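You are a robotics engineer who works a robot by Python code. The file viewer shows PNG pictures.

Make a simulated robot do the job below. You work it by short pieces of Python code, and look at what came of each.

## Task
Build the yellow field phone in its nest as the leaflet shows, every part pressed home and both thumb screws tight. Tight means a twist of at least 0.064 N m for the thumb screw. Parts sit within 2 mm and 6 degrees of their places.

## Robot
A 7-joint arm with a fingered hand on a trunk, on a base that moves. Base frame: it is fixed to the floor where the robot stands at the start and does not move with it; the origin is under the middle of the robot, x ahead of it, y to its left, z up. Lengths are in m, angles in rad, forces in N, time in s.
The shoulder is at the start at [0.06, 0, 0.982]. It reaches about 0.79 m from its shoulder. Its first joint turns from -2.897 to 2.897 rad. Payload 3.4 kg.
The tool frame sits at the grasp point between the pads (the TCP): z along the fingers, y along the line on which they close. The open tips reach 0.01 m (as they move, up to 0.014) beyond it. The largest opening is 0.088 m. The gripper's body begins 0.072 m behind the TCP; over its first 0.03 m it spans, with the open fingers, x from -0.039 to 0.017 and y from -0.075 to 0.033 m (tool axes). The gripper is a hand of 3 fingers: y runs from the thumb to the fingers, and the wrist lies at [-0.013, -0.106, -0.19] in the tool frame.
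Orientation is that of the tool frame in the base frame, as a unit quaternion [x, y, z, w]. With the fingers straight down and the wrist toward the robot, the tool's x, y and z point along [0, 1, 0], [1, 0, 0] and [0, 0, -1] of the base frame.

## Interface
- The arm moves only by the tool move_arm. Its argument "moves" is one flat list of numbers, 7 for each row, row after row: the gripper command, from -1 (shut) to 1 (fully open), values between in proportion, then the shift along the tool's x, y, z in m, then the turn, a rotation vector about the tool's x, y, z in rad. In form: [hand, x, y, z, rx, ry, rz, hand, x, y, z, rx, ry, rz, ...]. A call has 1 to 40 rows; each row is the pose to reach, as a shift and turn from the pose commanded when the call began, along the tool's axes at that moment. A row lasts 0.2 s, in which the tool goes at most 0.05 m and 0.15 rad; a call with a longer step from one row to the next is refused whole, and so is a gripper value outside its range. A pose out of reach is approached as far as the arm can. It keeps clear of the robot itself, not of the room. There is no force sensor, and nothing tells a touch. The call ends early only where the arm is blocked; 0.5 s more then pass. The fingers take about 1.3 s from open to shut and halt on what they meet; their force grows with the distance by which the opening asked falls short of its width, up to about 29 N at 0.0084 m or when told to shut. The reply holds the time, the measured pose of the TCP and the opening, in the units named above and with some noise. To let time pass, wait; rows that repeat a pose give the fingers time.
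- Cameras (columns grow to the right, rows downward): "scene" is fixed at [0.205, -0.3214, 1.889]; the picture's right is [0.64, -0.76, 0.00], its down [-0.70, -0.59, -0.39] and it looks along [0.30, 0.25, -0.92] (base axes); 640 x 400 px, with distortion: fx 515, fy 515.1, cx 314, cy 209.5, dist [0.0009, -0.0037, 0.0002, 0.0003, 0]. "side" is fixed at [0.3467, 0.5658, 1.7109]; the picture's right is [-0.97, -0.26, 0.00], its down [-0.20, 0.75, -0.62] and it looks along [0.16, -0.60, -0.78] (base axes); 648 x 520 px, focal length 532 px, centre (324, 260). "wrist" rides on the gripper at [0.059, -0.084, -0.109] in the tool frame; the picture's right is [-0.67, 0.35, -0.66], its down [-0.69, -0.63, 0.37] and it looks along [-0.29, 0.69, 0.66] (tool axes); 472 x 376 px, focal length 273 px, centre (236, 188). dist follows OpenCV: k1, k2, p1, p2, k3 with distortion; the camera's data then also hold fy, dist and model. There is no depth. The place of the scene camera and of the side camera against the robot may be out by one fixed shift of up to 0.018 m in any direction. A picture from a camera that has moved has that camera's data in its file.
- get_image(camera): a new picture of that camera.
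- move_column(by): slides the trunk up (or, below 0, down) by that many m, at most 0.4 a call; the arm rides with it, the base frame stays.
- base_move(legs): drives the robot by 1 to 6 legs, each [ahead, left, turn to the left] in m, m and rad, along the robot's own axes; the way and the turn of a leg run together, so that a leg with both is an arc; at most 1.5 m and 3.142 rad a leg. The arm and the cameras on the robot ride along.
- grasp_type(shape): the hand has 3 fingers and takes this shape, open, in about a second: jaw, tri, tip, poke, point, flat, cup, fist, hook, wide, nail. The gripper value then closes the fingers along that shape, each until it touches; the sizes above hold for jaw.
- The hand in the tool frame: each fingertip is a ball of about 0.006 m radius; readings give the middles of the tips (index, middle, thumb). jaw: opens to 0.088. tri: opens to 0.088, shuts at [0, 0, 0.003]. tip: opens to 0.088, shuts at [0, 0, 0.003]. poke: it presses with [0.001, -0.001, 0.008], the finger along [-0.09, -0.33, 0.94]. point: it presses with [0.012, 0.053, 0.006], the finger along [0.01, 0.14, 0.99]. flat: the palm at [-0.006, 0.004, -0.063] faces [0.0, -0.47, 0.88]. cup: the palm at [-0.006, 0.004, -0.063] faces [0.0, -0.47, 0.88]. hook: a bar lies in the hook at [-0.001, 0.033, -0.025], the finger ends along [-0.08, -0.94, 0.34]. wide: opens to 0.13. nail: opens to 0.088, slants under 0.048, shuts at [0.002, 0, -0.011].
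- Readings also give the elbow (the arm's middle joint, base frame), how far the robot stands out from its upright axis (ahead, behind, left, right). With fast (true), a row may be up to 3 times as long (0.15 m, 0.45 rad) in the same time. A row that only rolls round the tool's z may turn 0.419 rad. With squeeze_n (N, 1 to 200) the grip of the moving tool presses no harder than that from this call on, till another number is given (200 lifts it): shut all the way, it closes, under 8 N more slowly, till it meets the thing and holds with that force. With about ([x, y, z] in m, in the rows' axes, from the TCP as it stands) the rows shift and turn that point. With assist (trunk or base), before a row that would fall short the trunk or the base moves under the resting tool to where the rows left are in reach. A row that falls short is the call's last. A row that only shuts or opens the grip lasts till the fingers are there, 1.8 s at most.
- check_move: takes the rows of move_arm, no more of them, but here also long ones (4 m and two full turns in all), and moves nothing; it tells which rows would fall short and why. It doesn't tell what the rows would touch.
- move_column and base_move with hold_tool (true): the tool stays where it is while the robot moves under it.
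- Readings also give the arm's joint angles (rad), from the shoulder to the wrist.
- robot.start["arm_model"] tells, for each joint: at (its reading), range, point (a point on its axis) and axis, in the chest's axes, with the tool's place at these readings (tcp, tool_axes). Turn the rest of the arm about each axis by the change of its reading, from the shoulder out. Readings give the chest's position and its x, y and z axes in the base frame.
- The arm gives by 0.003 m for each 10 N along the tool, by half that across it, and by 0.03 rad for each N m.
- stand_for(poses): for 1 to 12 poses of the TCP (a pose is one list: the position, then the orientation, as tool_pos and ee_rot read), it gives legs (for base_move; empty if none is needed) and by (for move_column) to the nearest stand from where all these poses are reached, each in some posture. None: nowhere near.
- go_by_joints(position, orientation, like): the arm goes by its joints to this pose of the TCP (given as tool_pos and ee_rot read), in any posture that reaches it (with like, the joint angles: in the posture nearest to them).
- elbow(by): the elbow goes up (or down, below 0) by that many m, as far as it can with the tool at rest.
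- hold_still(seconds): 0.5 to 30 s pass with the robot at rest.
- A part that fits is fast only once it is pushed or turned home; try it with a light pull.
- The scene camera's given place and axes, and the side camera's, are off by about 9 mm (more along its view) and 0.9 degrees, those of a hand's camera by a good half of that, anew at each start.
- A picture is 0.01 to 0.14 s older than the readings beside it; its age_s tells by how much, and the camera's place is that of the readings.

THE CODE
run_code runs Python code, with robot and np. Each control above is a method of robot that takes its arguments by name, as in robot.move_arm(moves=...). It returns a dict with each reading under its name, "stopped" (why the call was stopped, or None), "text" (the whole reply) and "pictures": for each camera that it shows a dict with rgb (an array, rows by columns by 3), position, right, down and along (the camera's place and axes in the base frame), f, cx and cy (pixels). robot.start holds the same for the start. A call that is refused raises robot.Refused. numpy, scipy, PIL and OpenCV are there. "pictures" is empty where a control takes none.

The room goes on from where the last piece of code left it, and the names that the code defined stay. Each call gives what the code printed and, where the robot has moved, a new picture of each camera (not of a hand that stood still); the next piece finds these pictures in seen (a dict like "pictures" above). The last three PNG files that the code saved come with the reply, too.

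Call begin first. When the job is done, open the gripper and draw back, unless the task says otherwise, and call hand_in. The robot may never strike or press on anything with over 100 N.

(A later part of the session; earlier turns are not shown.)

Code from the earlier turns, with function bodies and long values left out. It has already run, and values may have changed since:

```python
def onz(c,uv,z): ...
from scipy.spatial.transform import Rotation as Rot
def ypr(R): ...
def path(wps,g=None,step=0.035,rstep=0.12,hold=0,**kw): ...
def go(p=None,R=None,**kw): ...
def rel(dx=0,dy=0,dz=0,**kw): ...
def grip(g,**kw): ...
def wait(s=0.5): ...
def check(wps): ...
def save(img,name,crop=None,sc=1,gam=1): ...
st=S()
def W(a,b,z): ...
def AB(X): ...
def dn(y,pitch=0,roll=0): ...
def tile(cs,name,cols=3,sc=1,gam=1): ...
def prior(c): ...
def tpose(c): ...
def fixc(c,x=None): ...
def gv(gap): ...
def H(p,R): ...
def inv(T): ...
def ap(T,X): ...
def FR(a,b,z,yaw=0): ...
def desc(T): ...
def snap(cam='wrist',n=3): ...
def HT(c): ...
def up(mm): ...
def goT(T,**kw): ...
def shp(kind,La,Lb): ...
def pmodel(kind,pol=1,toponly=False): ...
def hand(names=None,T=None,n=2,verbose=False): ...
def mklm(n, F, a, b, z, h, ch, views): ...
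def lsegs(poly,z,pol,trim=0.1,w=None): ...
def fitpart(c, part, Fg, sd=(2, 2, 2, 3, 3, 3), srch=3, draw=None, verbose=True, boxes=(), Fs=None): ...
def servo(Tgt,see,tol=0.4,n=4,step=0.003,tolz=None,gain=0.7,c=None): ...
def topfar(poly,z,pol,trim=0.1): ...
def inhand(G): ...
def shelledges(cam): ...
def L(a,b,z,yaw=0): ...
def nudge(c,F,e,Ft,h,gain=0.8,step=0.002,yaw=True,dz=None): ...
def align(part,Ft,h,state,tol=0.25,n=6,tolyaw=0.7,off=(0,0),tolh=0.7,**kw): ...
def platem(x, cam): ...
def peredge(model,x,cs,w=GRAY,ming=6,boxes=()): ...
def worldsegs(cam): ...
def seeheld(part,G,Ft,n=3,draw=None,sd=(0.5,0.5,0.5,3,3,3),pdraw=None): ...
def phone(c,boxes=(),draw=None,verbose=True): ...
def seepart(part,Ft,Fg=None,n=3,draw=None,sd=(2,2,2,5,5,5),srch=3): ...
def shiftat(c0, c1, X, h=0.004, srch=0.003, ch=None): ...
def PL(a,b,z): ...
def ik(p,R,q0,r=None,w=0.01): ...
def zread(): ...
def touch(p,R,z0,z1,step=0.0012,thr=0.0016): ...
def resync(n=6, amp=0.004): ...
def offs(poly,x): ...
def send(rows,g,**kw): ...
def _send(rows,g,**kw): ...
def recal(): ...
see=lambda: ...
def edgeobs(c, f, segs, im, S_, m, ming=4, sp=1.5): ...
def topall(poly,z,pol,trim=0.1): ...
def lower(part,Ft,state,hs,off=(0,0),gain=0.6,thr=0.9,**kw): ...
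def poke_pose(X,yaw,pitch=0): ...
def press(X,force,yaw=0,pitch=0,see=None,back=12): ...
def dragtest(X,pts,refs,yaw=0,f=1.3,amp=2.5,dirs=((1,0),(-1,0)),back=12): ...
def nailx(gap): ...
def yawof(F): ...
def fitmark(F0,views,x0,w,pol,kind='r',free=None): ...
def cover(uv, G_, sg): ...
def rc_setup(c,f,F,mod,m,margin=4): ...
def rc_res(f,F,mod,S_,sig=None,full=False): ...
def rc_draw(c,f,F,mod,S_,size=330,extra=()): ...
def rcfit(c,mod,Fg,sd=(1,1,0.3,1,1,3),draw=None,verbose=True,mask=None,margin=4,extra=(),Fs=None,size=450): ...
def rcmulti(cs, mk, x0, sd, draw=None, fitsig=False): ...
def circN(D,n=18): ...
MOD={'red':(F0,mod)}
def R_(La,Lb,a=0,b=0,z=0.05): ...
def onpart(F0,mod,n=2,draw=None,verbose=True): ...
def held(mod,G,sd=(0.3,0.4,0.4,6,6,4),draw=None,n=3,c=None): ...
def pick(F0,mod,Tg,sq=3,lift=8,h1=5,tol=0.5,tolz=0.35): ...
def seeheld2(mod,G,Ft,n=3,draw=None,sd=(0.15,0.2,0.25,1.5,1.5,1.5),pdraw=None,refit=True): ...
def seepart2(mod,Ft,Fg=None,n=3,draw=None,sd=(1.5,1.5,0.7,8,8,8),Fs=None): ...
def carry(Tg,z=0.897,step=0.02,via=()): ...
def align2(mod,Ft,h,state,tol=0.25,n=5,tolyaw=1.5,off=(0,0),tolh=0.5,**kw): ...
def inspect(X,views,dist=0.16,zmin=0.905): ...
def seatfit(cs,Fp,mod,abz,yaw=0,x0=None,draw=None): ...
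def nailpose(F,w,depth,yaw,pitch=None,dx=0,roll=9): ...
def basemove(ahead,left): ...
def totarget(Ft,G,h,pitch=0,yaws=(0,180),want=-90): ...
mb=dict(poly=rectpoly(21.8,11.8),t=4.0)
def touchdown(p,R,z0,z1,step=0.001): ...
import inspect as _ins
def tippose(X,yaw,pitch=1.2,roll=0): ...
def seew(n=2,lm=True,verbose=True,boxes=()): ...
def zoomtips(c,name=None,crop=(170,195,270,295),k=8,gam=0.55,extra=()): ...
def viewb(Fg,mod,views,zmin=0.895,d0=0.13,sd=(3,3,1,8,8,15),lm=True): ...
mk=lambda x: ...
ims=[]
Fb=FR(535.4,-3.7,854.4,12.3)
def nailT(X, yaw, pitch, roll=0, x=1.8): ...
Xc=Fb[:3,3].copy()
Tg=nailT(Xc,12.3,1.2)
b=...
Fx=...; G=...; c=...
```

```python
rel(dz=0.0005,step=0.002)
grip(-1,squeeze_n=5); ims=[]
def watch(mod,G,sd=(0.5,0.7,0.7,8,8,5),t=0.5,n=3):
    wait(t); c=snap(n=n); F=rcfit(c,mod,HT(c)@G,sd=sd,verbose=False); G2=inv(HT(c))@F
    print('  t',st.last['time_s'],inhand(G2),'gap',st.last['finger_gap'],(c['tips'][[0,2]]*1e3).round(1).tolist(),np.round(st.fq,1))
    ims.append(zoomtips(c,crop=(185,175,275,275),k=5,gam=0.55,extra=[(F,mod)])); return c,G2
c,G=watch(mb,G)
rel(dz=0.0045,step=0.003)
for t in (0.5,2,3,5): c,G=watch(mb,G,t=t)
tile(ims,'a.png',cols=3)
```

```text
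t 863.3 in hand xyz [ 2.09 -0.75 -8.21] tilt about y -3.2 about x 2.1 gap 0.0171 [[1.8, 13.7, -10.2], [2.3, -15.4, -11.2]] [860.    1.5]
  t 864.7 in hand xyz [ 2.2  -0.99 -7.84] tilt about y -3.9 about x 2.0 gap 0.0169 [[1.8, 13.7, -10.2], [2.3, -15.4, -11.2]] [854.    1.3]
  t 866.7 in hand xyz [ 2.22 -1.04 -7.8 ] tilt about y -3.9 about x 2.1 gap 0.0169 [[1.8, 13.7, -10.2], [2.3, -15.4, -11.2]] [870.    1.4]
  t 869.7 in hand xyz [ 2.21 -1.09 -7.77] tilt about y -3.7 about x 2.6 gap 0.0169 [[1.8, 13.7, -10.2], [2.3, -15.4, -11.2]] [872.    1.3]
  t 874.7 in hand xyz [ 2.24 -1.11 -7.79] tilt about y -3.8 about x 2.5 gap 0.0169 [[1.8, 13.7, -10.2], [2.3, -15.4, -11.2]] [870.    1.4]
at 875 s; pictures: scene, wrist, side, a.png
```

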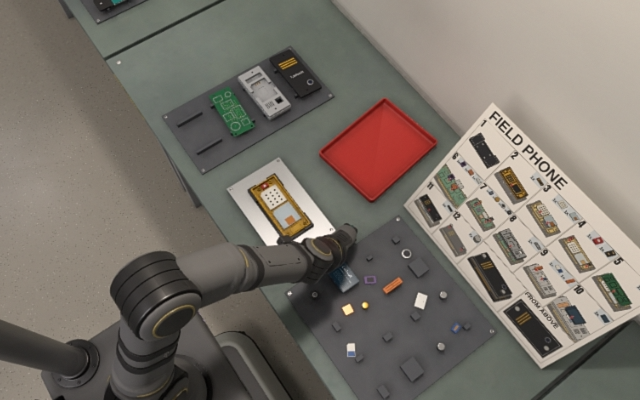

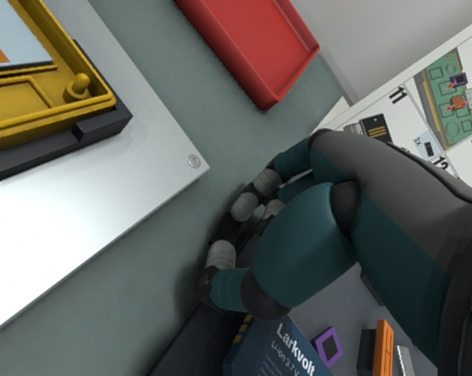

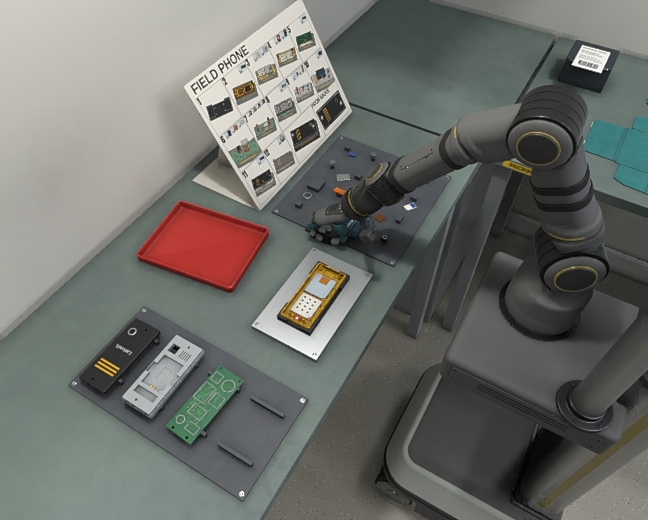

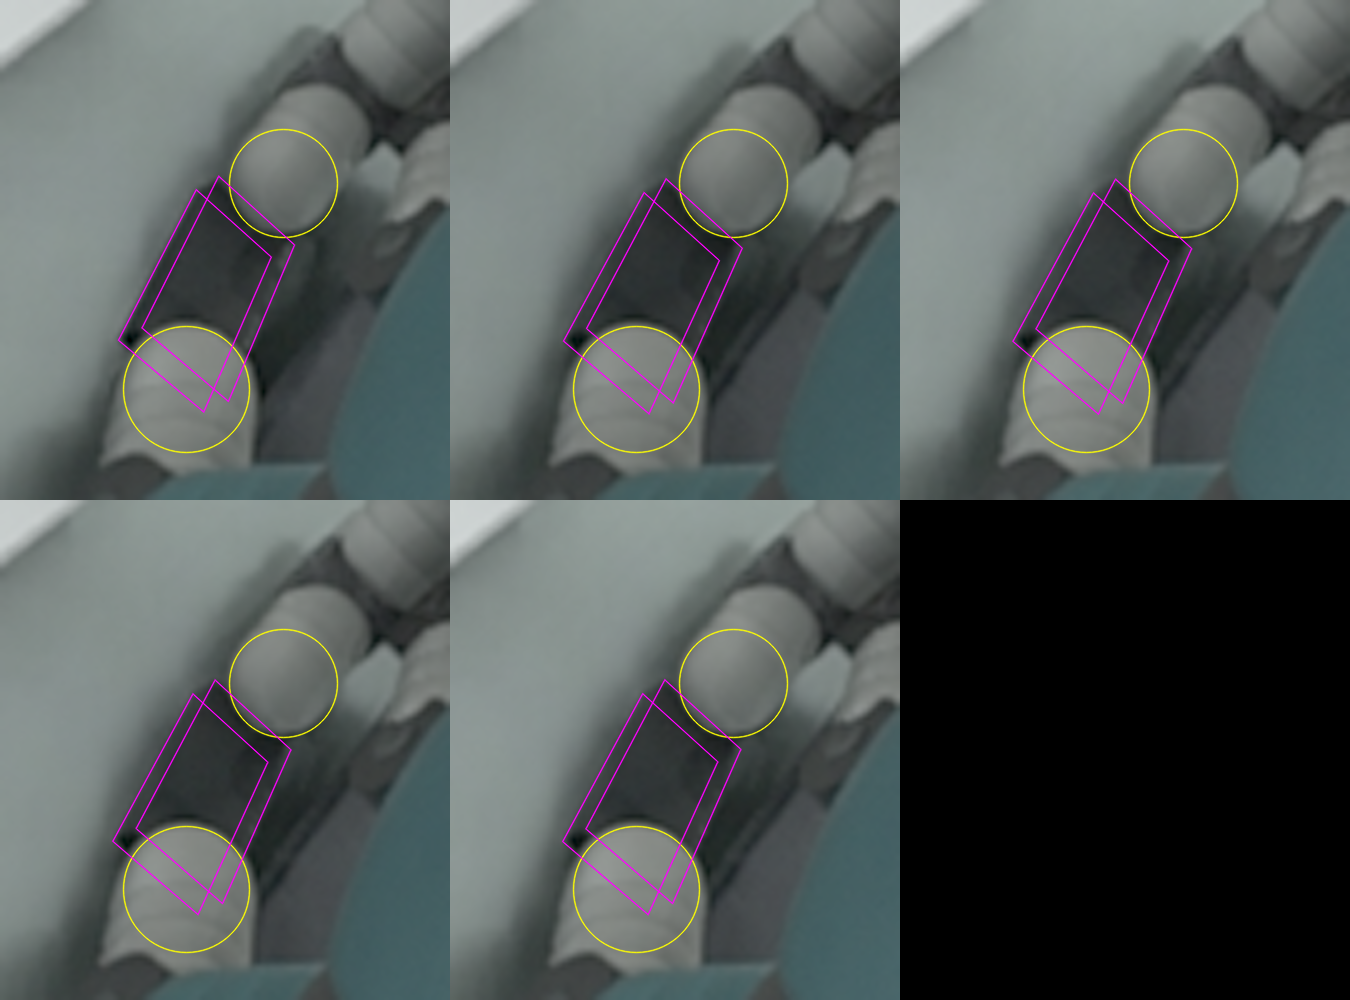

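```python
zc=0.8495+0.005
T1=nailT(W(0.600,0.006,zc),12.3,1.2); T2=nailT(W(0.603,0.035,zc),-36,1.2)
for r in (45,-45,-50):
    T=nailT(W(0.603,0.035,zc),-36,0,r); print(r,check([(T[:3,3],T[:3,:3])])[:150])
path([(T1[:3,3],T1[:3,:3]),(T2[:3,3],T2[:3,:3])],step=0.012,rstep=0.08)
ims=[]; c,G=watch(mb,G); c=seew(lm=False); print(desc(HT(c)@G))
tile(ims,'a.png',cols=1)
```

```text
45 every row is in reach
fingertips at the last pose, as now bent (base frame): [[0.597, -0.139, 0.859], [0.562, -0.145, 0.878], [0.578, -0.116, 0.86]]
-45 every row is in reach
fingertips at the last pose, as now bent (base frame): [[0.604, -0.133, 0.859], [0.608, -0.108, 0.89], [0.586, -0.109, 0.86]]
-50 every row is in reach
fingertips at the last pose, as now bent (base frame): [[0.605, -0.133, 0.859], [0.61, -0.106, 0.888], [0.586, -0.109, 0.859]]
  t 879.3 in hand xyz [ 2.56 -1.28 -7.24] tilt about y -0.4 about x 0.2 gap 0.0169 [[1.8, 13.7, -10.2], [2.3, -15.4, -11.2]] [909.    1.4]
  hand [603.61  33.59 850.53] vs cmd [ 1.2   0.38 -0.43] vs read [ 0.  -0.2  0.2] [[1.8, 13.7, -10.2], [2.3, -15.4, -11.2]]
abz [603.93  36.51 857.74] yaw -36.31 tilt(about b,a) -1.15 -0.29
at 880 s; pictures: scene, wrist, side, a.png
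```

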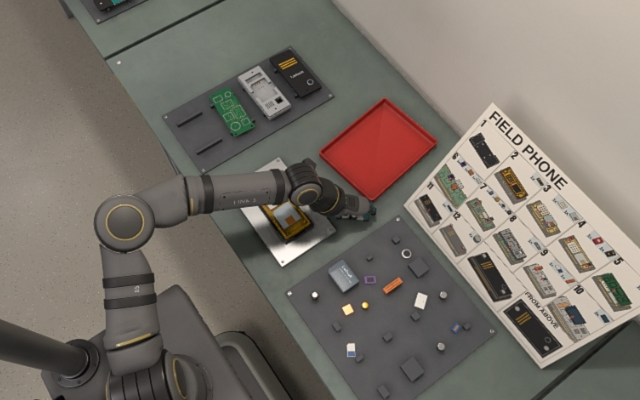

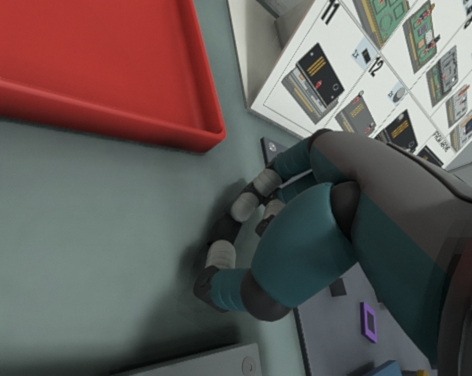

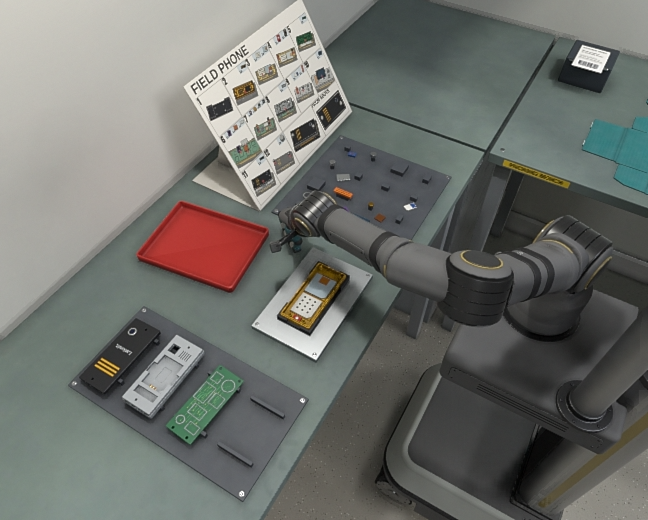

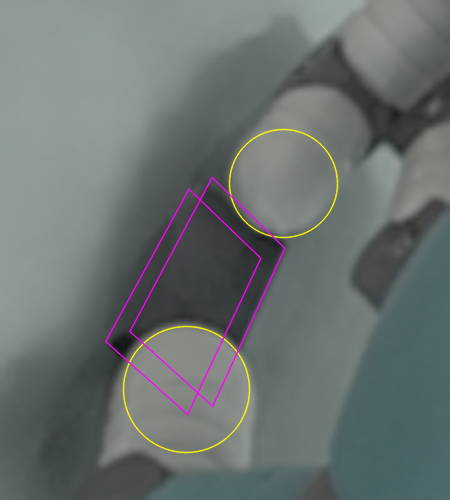

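```python
rel(dz=-0.0042,step=0.002); c=seew(lm=False); F1=HT(c)@G
grip(gv(0.028)); rel(dz=0.004,step=0.003); c=seew(lm=False)
Fb=FR(*(AB(F1[:3,3])*1e3)[:2],853.7,yawof(F1))
Fb=rcfit(c,mb,Fb,sd=(1.5,1.5,0.1,0.04,0.04,3)); print(inhand(inv(HT(c))@Fb))
BALL=np.array([1.7,-0.6,-10.8])/1e3
def ballT(X,yaw,pitch,roll):
    R=dn(yaw,pitch,roll); return H(np.array(X)-R@BALL,R)
yb=yawof(Fb); Xb=ap(Fb,[0,-0.003,0]); Xb[2]=0.8497+0.0075
wps=[]
for r in (10,20,30,38,45):
    T=ballT(Xb+[0,0,0.008],yb,0.8,r); wps.append((T[:3,3],T[:3,:3]))
path(wps,step=0.01,rstep=0.1); c=seew(lm=True)
Fx=rcfit(c,mb,Fb,sd=(1.5,1.5,0.1,0.04,0.04,2)); print(inhand(inv(HT(c))@Fx))
zoomtips(c,'a.png',crop=(165,165,285,285),k=6,extra=[(Fx,mb)])
s=snap('side',2); save(s,'b.png',crop=(220,150,420,310),sc=5)
```

```text
hand [602.33  33.13 846.62] vs cmd [-0.08 -0.07 -0.14] vs read [-0.   0.2 -0.3] [[1.8, 13.7, -10.2], [2.3, -15.4, -11.2]]
  hand [602.67  33.09 850.54] vs cmd [ 0.27 -0.11 -0.23] vs read [ 0.  -0.3  0.3] [[1.2, 20.6, -10.2], [1.1, -21.0, -10.9]]
  rc abz [602.79  36.05 853.68] yaw -35.81 tilt(about b,a) 0.00 0.00 px 1235 rms 1.9
in hand xyz [ 2.46 -1.57 -3.18] tilt about y -0.0 about x 1.4
edgefit: too few
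  hand [605.69  37.83 854.48] vs cmd [ 0.3  -0.58 -1.89] vs read [-0.7  0.1 -1. ] [[1.2, 20.6, -10.2], [1.1, -21.0, -10.9]]
  rc abz [602.19  35.88 853.63] yaw -36.06 tilt(about b,a) 0.00 -0.00 px 1018 rms 2.4
in hand xyz [-3.15 -1.69 -1.98] tilt about y -45.1 about x 1.0
at 887 s; pictures: scene, wrist, side, a.png, b.png
```

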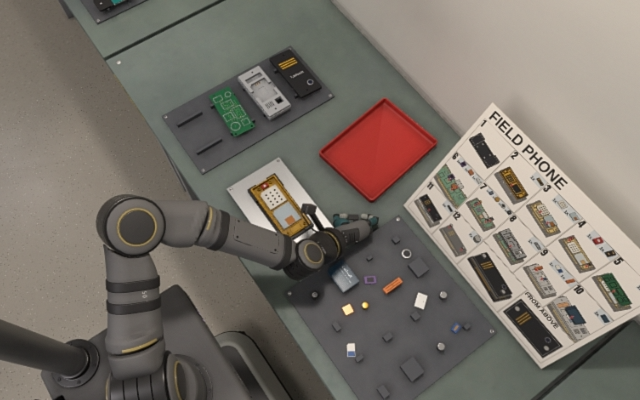

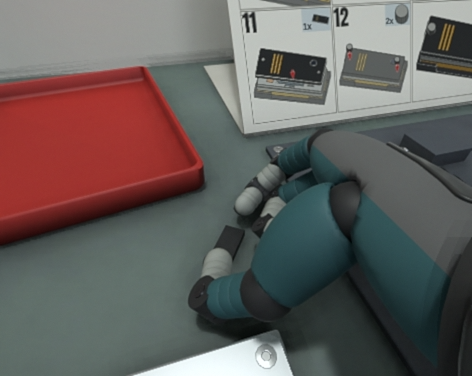

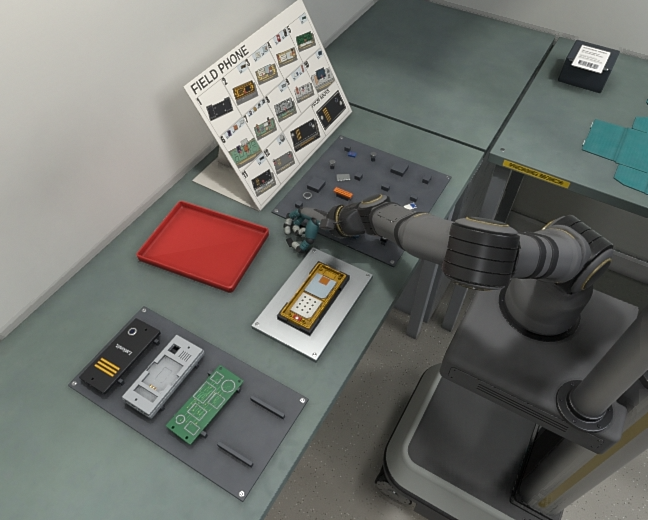

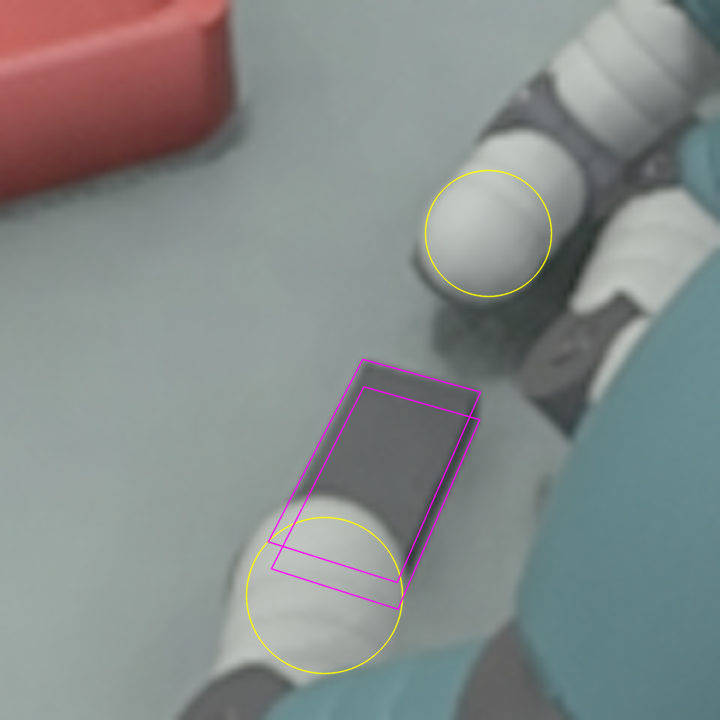

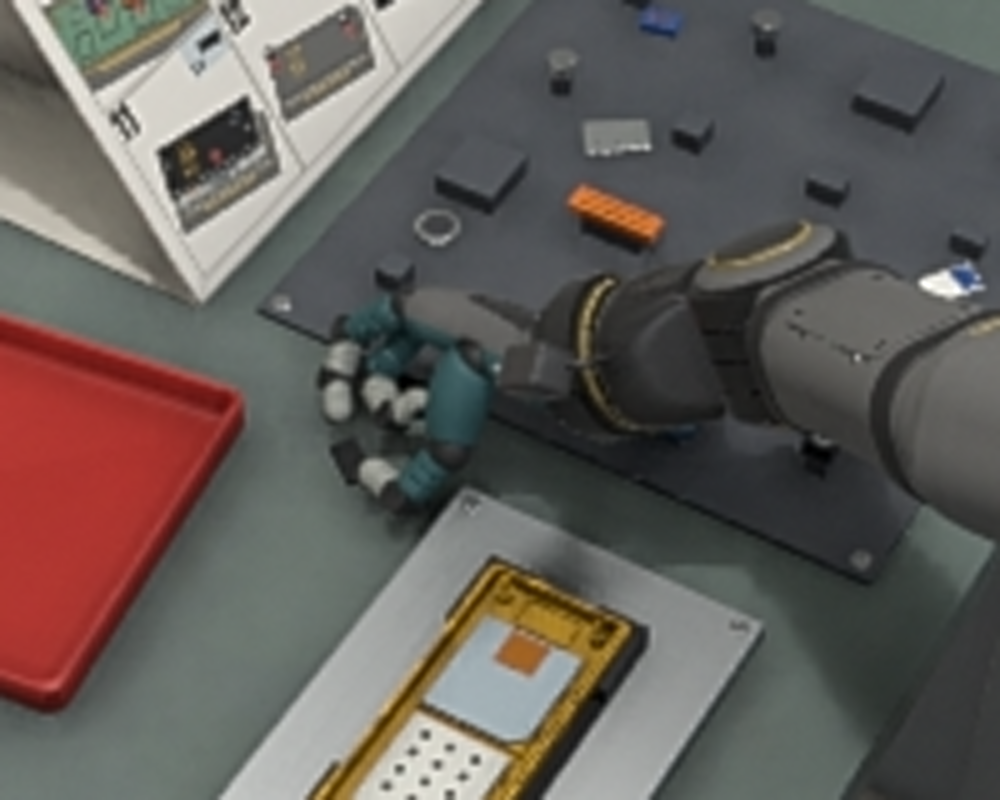

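```python
def descend(Fp,mod,dzs,thr=0.45):
    # go down by the given steps (mm); the part's picture gives the true descent; stop when it lags
    wait(0.5); c=snap(n=2); F=rcfit(c,mod,Fp,sd=(1.5,1.5,0.1,0.04,0.04,2),verbose=False); G=inv(HT(c))@F; z0=c['cp'][2]; hist=[]
    for dz in dzs:
        rel(dz=-dz/1e3,step=0.002); wait(0.5); c=snap(n=2); pr=prior(c)[0]
        F=rcfit(c,mod,Fp,sd=(1.5,1.5,0.1,0.04,0.04,2),verbose=False); G=inv(HT(c))@F
        print('  cmd %.1f read-cmd'%(c['cp'][2]*1e3),(AB(pr-c['cp'])*1e3).round(1),inhand(G),(c['tips'][[0,2]]*1e3).round(1).tolist())
    return c,G,F
go(st.p+ (Fx[:3,3]-Fb[:3,3])*[1,1,0]+c['cR']@[0,-0.0005,0],step=0.003)
c,G,F=descend(Fb,mb,(4,1.5,1,1,1))
zoomtips(c,'a.png',crop=(165,165,285,285),k=6,extra=[(F,mb)])
```

```text
cmd 852.4 read-cmd [ 0.5  1.5 -0.2] in hand xyz [-1.41  0.66 -3.47] tilt about y -45.1 about x 1.0 [[1.2, 20.6, -10.2], [1.1, -21.0, -10.9]]
  cmd 850.9 read-cmd [ 0.7 -0.5  0.9] in hand xyz [-0.6   0.93 -3.26] tilt about y -45.1 about x 1.0 [[1.2, 20.6, -10.2], [1.1, -21.0, -10.9]]
  cmd 849.9 read-cmd [ 0.4  0.1 -0.3] in hand xyz [ 0.77  0.65 -4.94] tilt about y -45.1 about x 1.1 [[1.2, 20.6, -10.2], [1.1, -21.0, -10.9]]
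  cmd 848.9 read-cmd [0.8 0.3 0.5] in hand xyz [ 0.55  0.2  -5.47] tilt about y -45.1 about x 1.0 [[1.2, 20.6, -10.2], [1.1, -21.0, -10.9]]
  cmd 847.9 read-cmd [0.5 0.7 0.7] in hand xyz [ 1.28  1.   -5.9 ] tilt about y -45.1 about x 1.0 [[1.2, 20.6, -10.2], [1.8, -21.1, -11.6]]
at 894 s; pictures: scene, wrist, side, a.png
```

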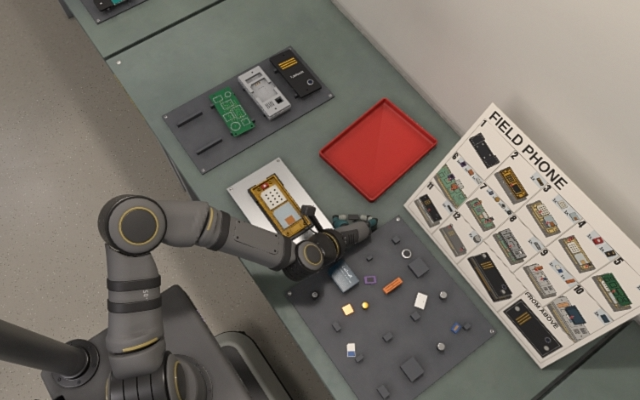

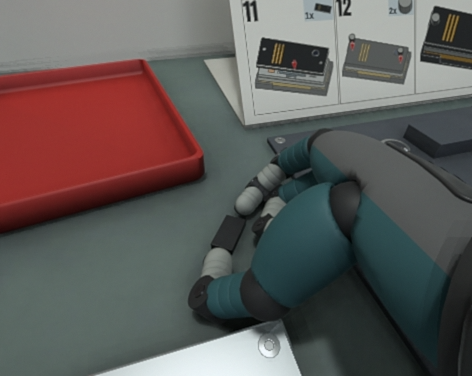

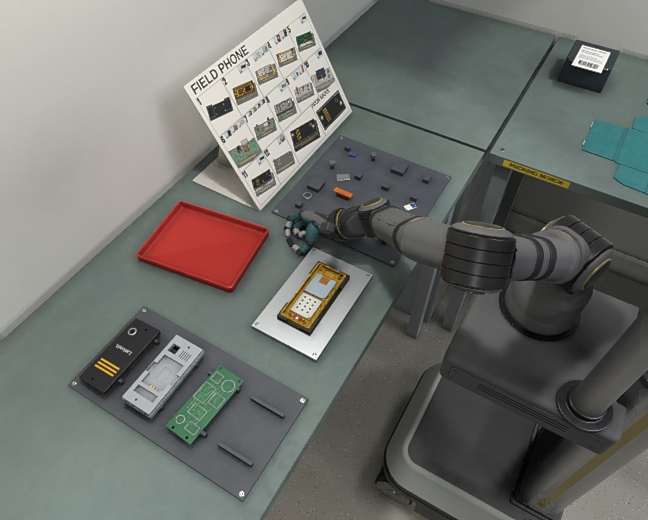

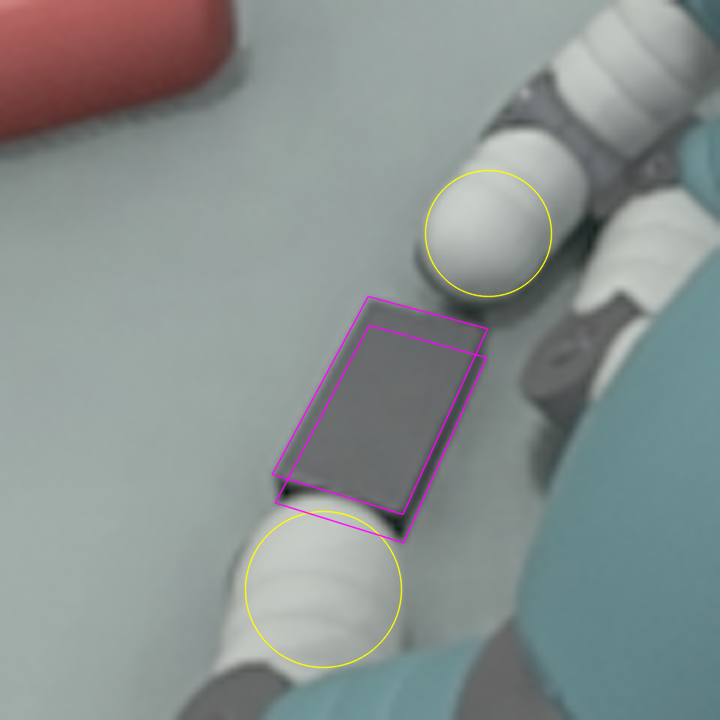

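```python
grip(-1,squeeze_n=5); ims=[]
c,G=watch(mb,G)
rel(dz=0.005,step=0.003)
for t in (0.5,2): c,G=watch(mb,G,t=t)
tile(ims,'a.png',cols=3)
```

```text
t 895.4 in hand xyz [ 1.59  0.97 -5.39] tilt about y -48.9 about x 4.7 gap 0.0172 [[1.7, 13.8, -9.7], [2.4, -16.2, -11.4]] [819.    1.6]
  t 896.6 in hand xyz [ 1.57  1.03 -5.59] tilt about y -50.3 about x 5.5 gap 0.0173 [[1.7, 13.8, -9.7], [2.4, -16.2, -11.4]] [810.    2.1]
  t 898.6 in hand xyz [ 1.65  1.09 -5.73] tilt about y -50.8 about x 6.6 gap 0.0173 [[1.7, 13.8, -9.7], [2.4, -16.2, -11.4]] [798.   2.]
at 899 s; pictures: scene, wrist, side, a.png
```

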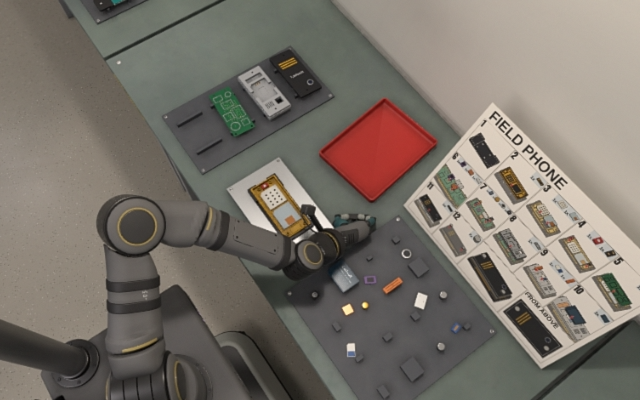

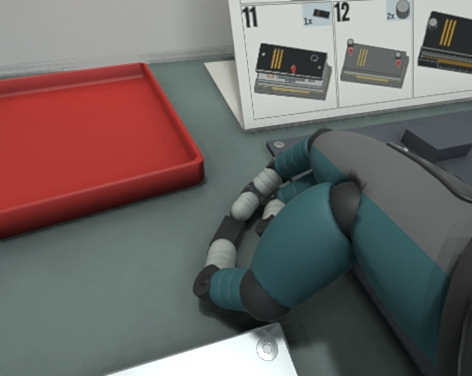

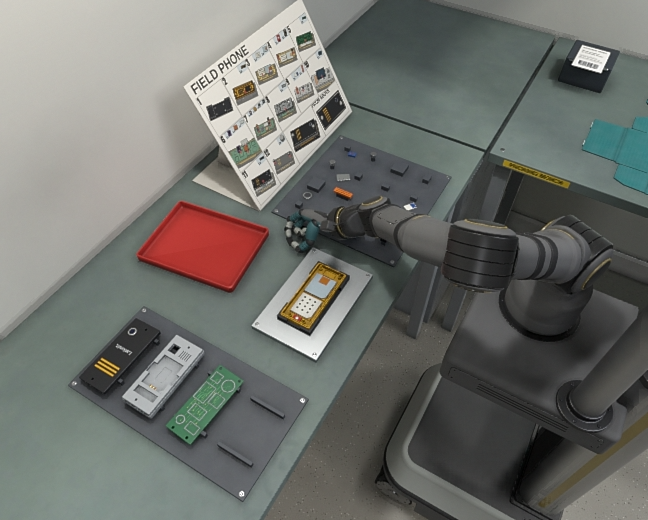

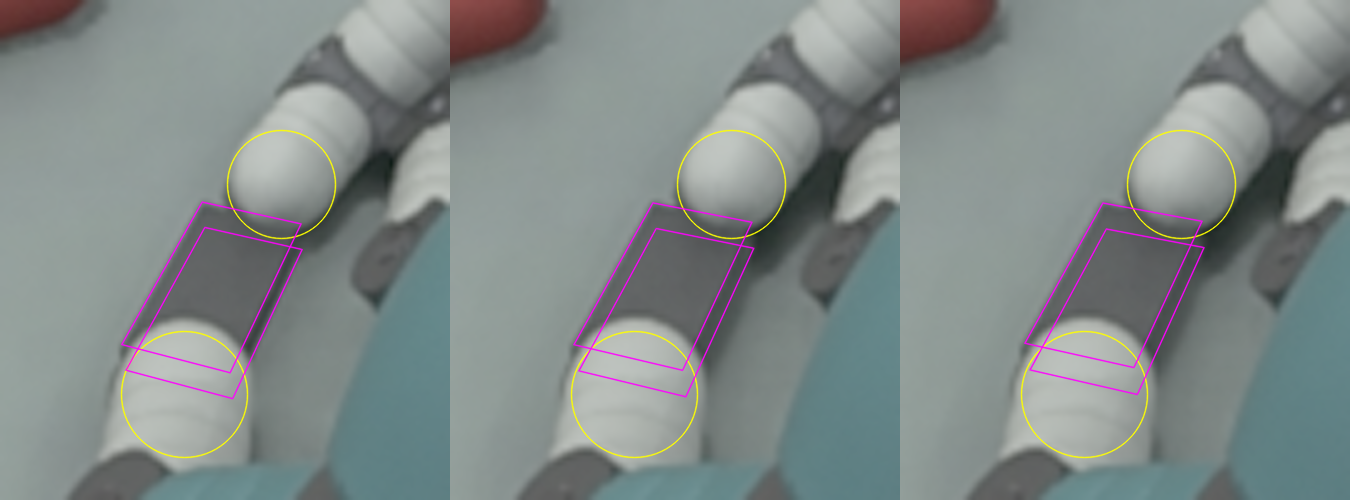

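```python
Cl=(G@np.array([0,0,-0.002,1]))[:3]; Cw=st.p+st.R@Cl; print(Cl*1e3,AB(Cw)*1e3)
def rollto(rs,z):
    wps=[]
    for r in rs:
        R=dn(yb,0.8,r); wps.append((np.r_[Cw[:2],z]-R@Cl,R))
    path(wps,step=0.01,rstep=0.1)
rollto((40,30,20,10,0,-10,-20,-30),0.8497+0.011)
ims=[]; c,G=watch(mb,G,sd=(0.3,0.3,0.3,5,5,3))
s=snap('side',2); save(s,'b.png',crop=(220,150,420,310),sc=4)
rollto((-40,),0.8497+0.011); c,G=watch(mb,G,sd=(0.3,0.3,0.3,5,5,3)); c=seew(lm=False)
F=HT(c)@G; print(desc(F),(AB(ap(F,np.r_[np.c_[mb['poly'],np.zeros(4)],np.c_[mb['poly'],np.full(4,-4)]]/1e3))*1e3).round(1))
tile(ims,'a.png',cols=2)
s=snap('side',2); save(s,'c.png',crop=(220,150,420,310),sc=4)
```

```text
[ 0.1009  0.946  -4.4751] [603.3063  35.5031 856.112 ]
  t 902.8 in hand xyz [ 1.65  1.13 -5.94] tilt about y -38.9 about x 5.7 gap 0.0155 [[3.4, 13.3, -9.4], [2.4, -16.2, -11.4]] [828.    2.7]
  t 904.2 in hand xyz [ 1.7   1.07 -5.87] tilt about y -48.1 about x 12.7 gap 0.0154 [[3.4, 13.3, -9.4], [2.4, -16.2, -11.4]] [787.    2.7]
edgefit: too few
  hand [601.36  33.43 856.98] vs cmd [ 0.51 -0.21 -0.34] vs read [0. 0. 0.] [[3.4, 13.3, -9.4], [2.4, -16.2, -11.4]]
abz [605.16  36.94 860.41] yaw -44.33 tilt(about b,a) 2.58 -87.94 [[612.9  29.7 854. ]
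 [597.3  44.9 855. ]
 [597.4  44.2 866.8]
 [613.   29.  865.8]
 [610.1  26.8 853.9]
 [594.5  42.  854.9]
 [594.6  41.4 866.6]
 [610.2  26.1 865.7]]
at 905 s; pictures: scene, wrist, side, b.png, a.png, c.png
```

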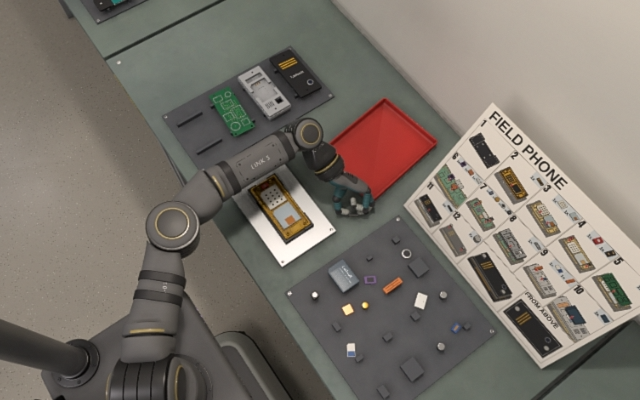

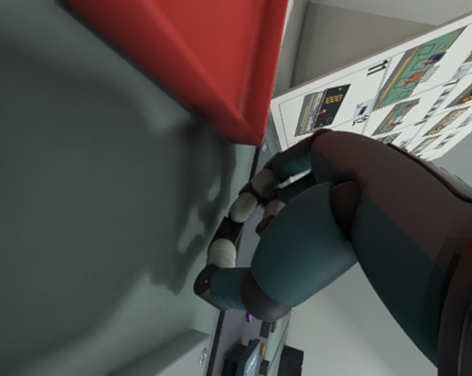

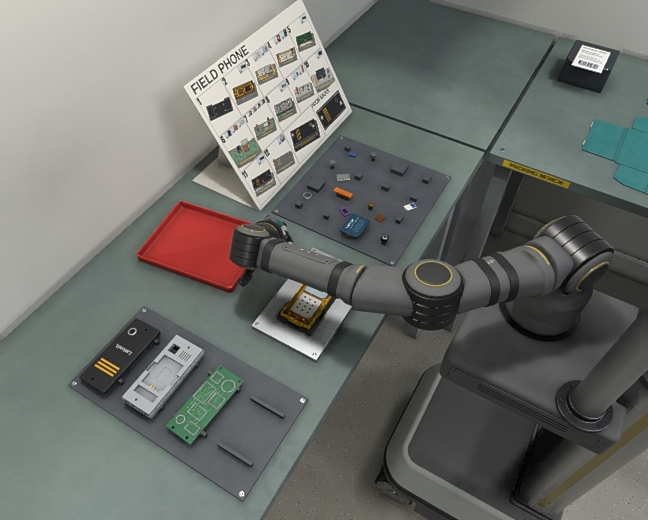

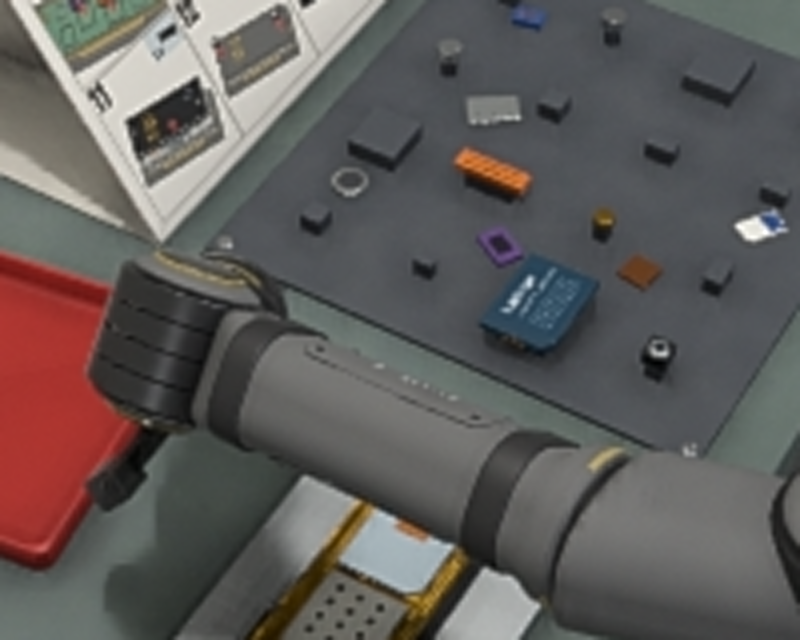

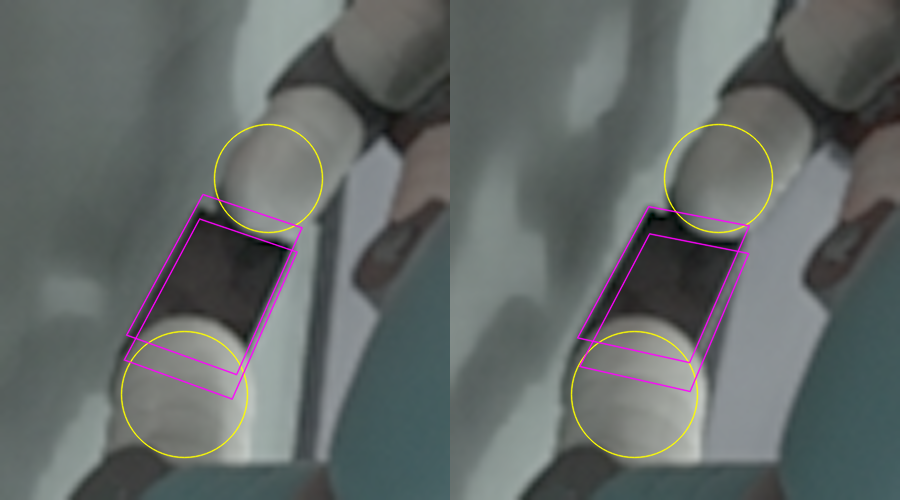

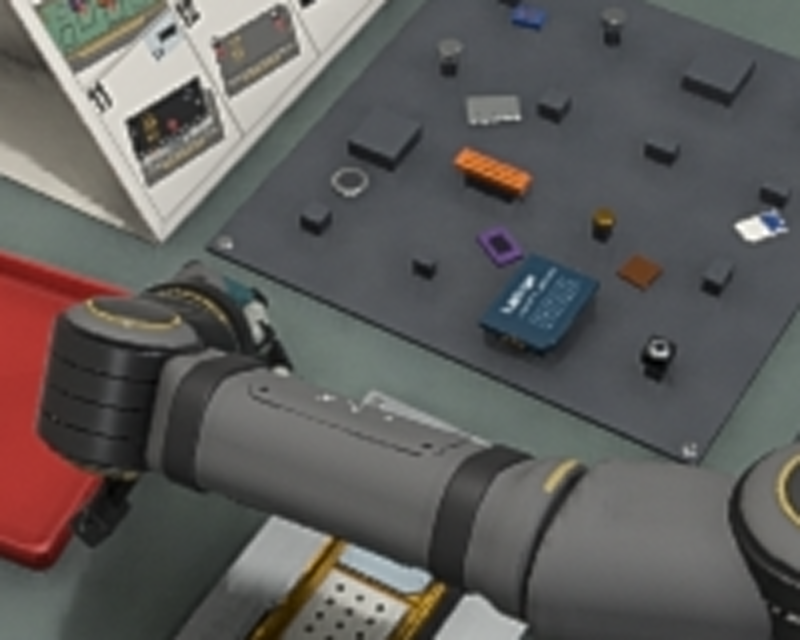

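```python
rollto((-44,),0.8497+0.0068); ims=[]; c,G=watch(mb,G,sd=(0.3,0.3,0.3,5,5,3))
grip(gv(0.030)); c,G=watch(mb,G,sd=(1,1,1,10,10,5))
go(st.p-st.R[:,2]*0.012+[0,0,0.010],step=0.005)
c=snap(n=3); ims.append(zoomtips(c,crop=(150,190,270,320),k=4))
rollto((-30,-15,0),0.8497+0.045)
c=seew(lm=False); ims.append(zoomtips(c,crop=(130,200,250,330),k=4))
tile(ims,'a.png',cols=2)
```

```text
t 905.8 in hand xyz [ 1.67  1.1  -5.89] tilt about y -49.6 about x 11.2 gap 0.0154 [[3.4, 13.3, -9.4], [2.4, -16.2, -11.4]] [792.    2.6]
  t 907.5 in hand xyz [ 1.51  0.63 -3.53] tilt about y -42.9 about x 1.2 gap 0.0293 [[1.7, 20.6, -9.6], [1.6, -21.4, -10.8]] [1275.     3.1]
edgefit: too few
  hand [602.7   35.65 889.93] vs cmd [ 0.17 -0.29 -0.28] vs read [0. 0. 0.] [[1.7, 20.6, -9.6], [1.6, -21.4, -10.8]]
at 912 s; pictures: scene, wrist, side, a.png
```

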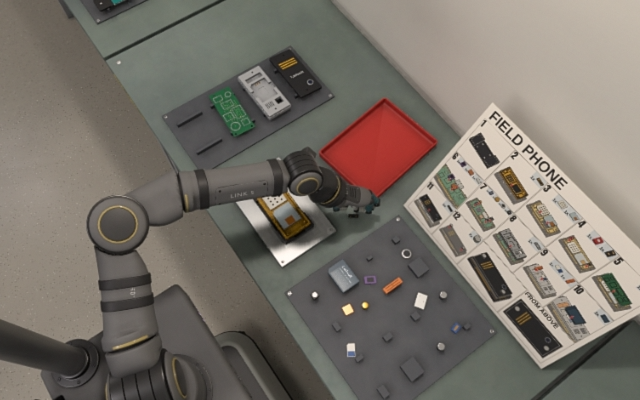

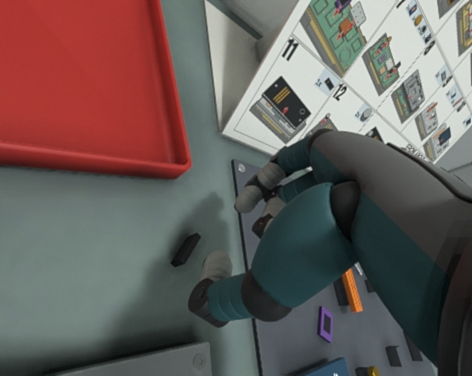

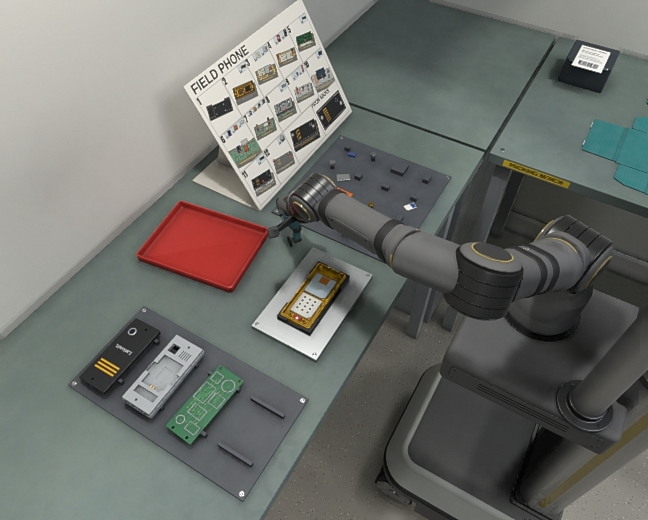

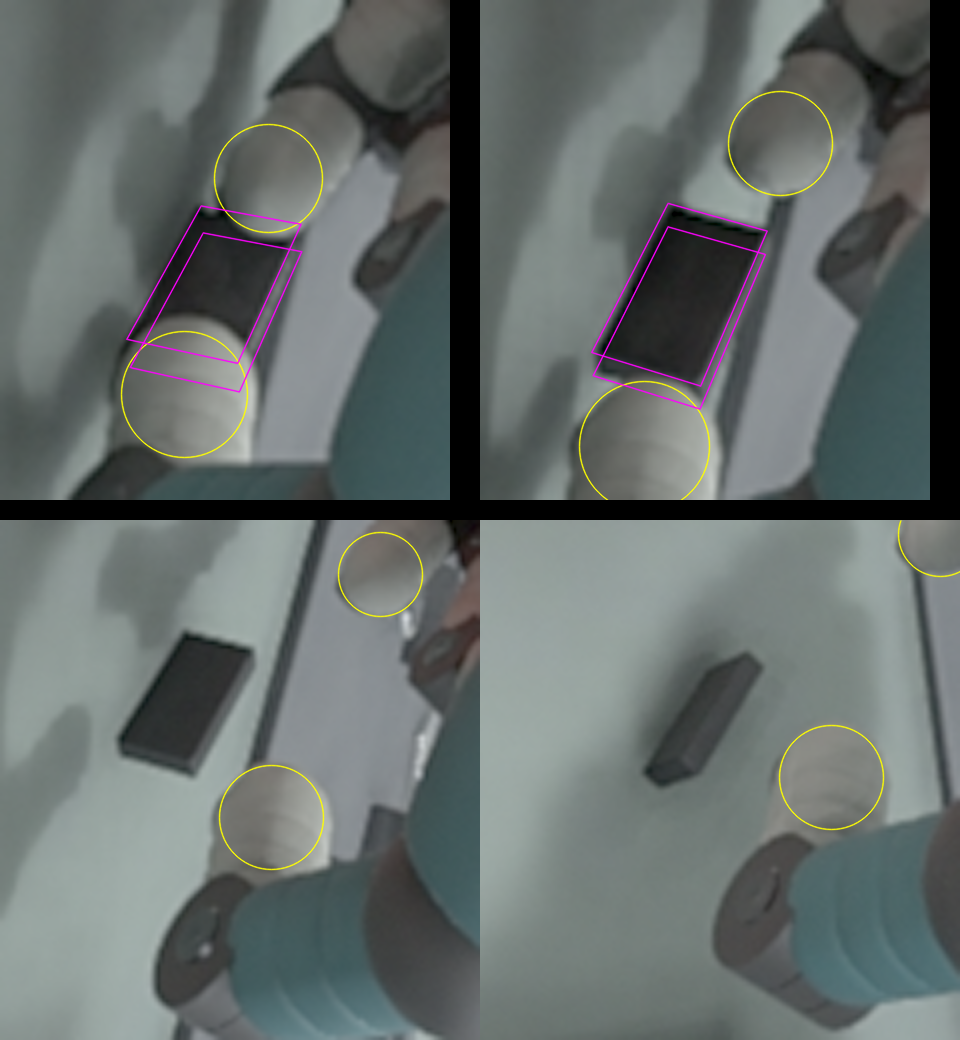

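```python
Fs=FR(604,36.5,855.7,yb)@H([0,0,0],Rot.from_euler('x',-90,degrees=True).as_matrix())
Fs=rcfit(c,mb,Fs,sd=(3,0.2,3,0.1,5,0.1),draw='b.png'); nrm_=Fs[:3,2]; print(AB(nrm_))
grip(gv(0.002),squeeze_n=5)
Cs=Fs[:3,3]-nrm_*0.002; ys=np.degrees(np.arctan2(*AB(nrm_)[[1,0]]))-90; print(ys)
def pushT(d,z): X=Cs+nrm_*d/1e3; X[2]=0.8497+z/1e3; R=dn(ys,0); return H(X-R@np.array([3.0,-1.0,-10.8])/1e3,R)
goT(pushT(-15,35)); goT(pushT(-15,12.8),step=0.008); ims=[]
c=snap(n=2); ims.append(zoomtips(c,crop=(160,170,280,290),k=4))
goT(pushT(-8,12.8),step=0.003); goT(pushT(-1.5,12.8),step=0.0012); wait(0.5)
c=snap(n=2); ims.append(zoomtips(c,crop=(160,170,280,290),k=4))
goT(pushT(-6,25),step=0.006); wait(0.5)
c=snap(n=2); ims.append(zoomtips(c,crop=(160,170,280,290),k=4))
tile(ims,'a.png',cols=3)
```

```text
rc abz [605.12  38.74 855.62] yaw -37.61 tilt(about b,a) 0.00 -89.99 px 989 rms 1.8
[0.6103 0.7921 0.0001]
-37.61381760767819
at 920 s; pictures: scene, wrist, side, b.png, a.png
```

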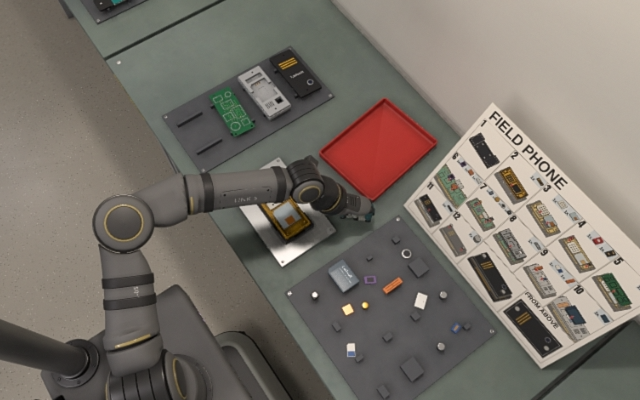

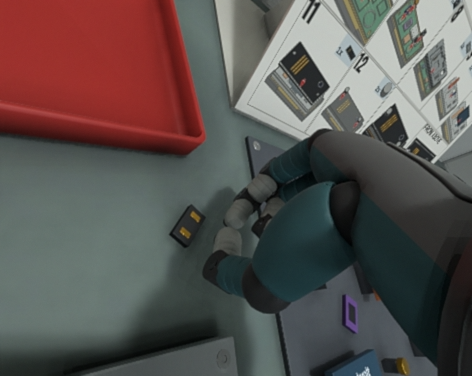

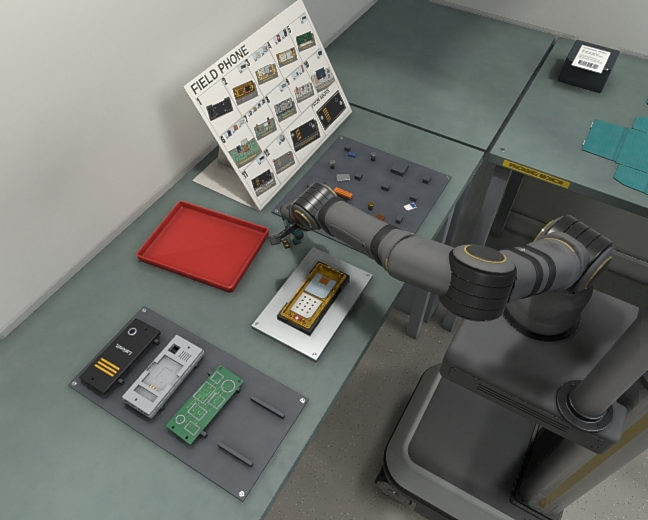

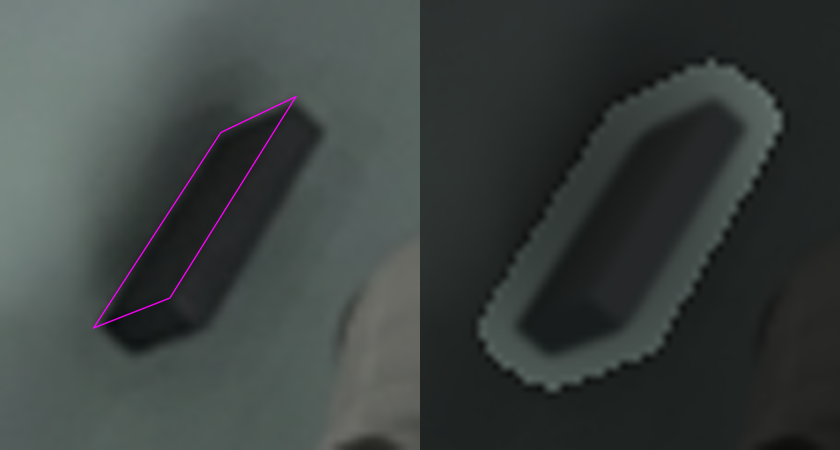

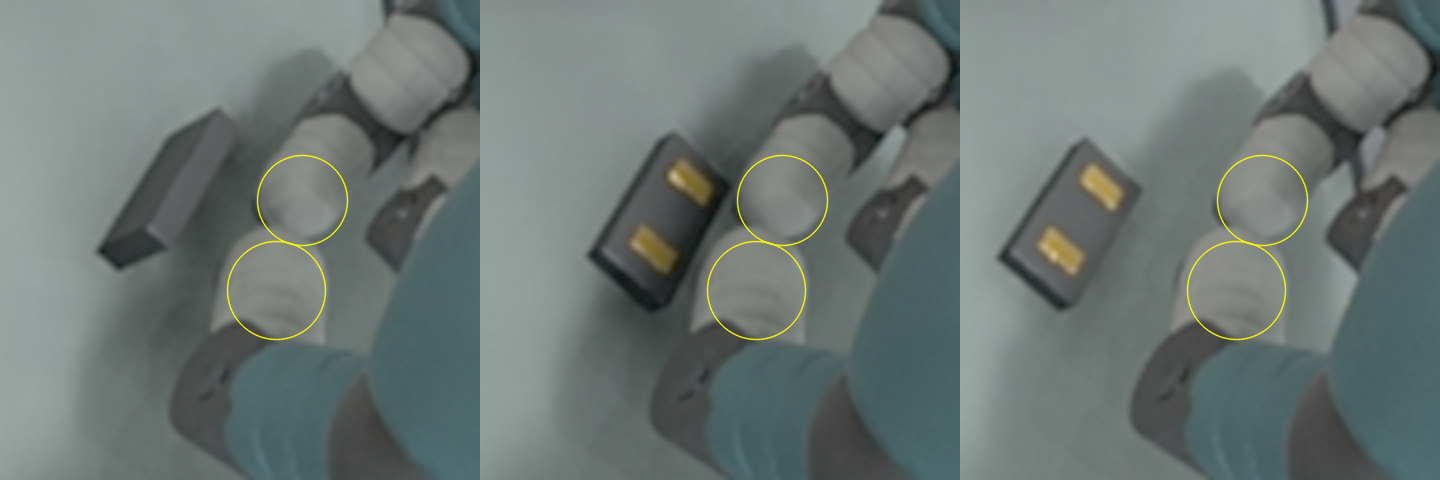

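```python
mk_=MOD['black'][1]
c=snap(n=4); X0=onz(fixc(c),np.array([187.5,224.5]),0.8537); print(AB(X0)*1e3)
Fb=rcfit(c,mk_,FR(*(AB(X0)*1e3)[:2],853.7,-38),sd=(3,3,0.1,0.04,0.04,8),draw='a.png')
rel(dz=0.025)
for y in (yawof(Fb)-90,yawof(Fb)+90,-90):
    T=nailT(np.r_[Fb[:2,3],0.85],y,4); print(y,check([(T[:3,3],T[:3,:3])])[:170])
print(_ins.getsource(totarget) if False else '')
```

```text
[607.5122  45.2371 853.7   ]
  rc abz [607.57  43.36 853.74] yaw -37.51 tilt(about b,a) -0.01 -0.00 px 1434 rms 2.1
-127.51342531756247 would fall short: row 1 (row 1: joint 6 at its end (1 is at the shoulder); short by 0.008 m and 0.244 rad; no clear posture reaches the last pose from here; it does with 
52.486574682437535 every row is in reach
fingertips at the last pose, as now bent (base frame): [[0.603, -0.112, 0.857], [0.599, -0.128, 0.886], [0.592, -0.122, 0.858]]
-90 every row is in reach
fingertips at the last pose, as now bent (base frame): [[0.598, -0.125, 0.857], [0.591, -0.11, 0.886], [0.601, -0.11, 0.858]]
at 921 s; pictures: scene, wrist, side, a.png
```

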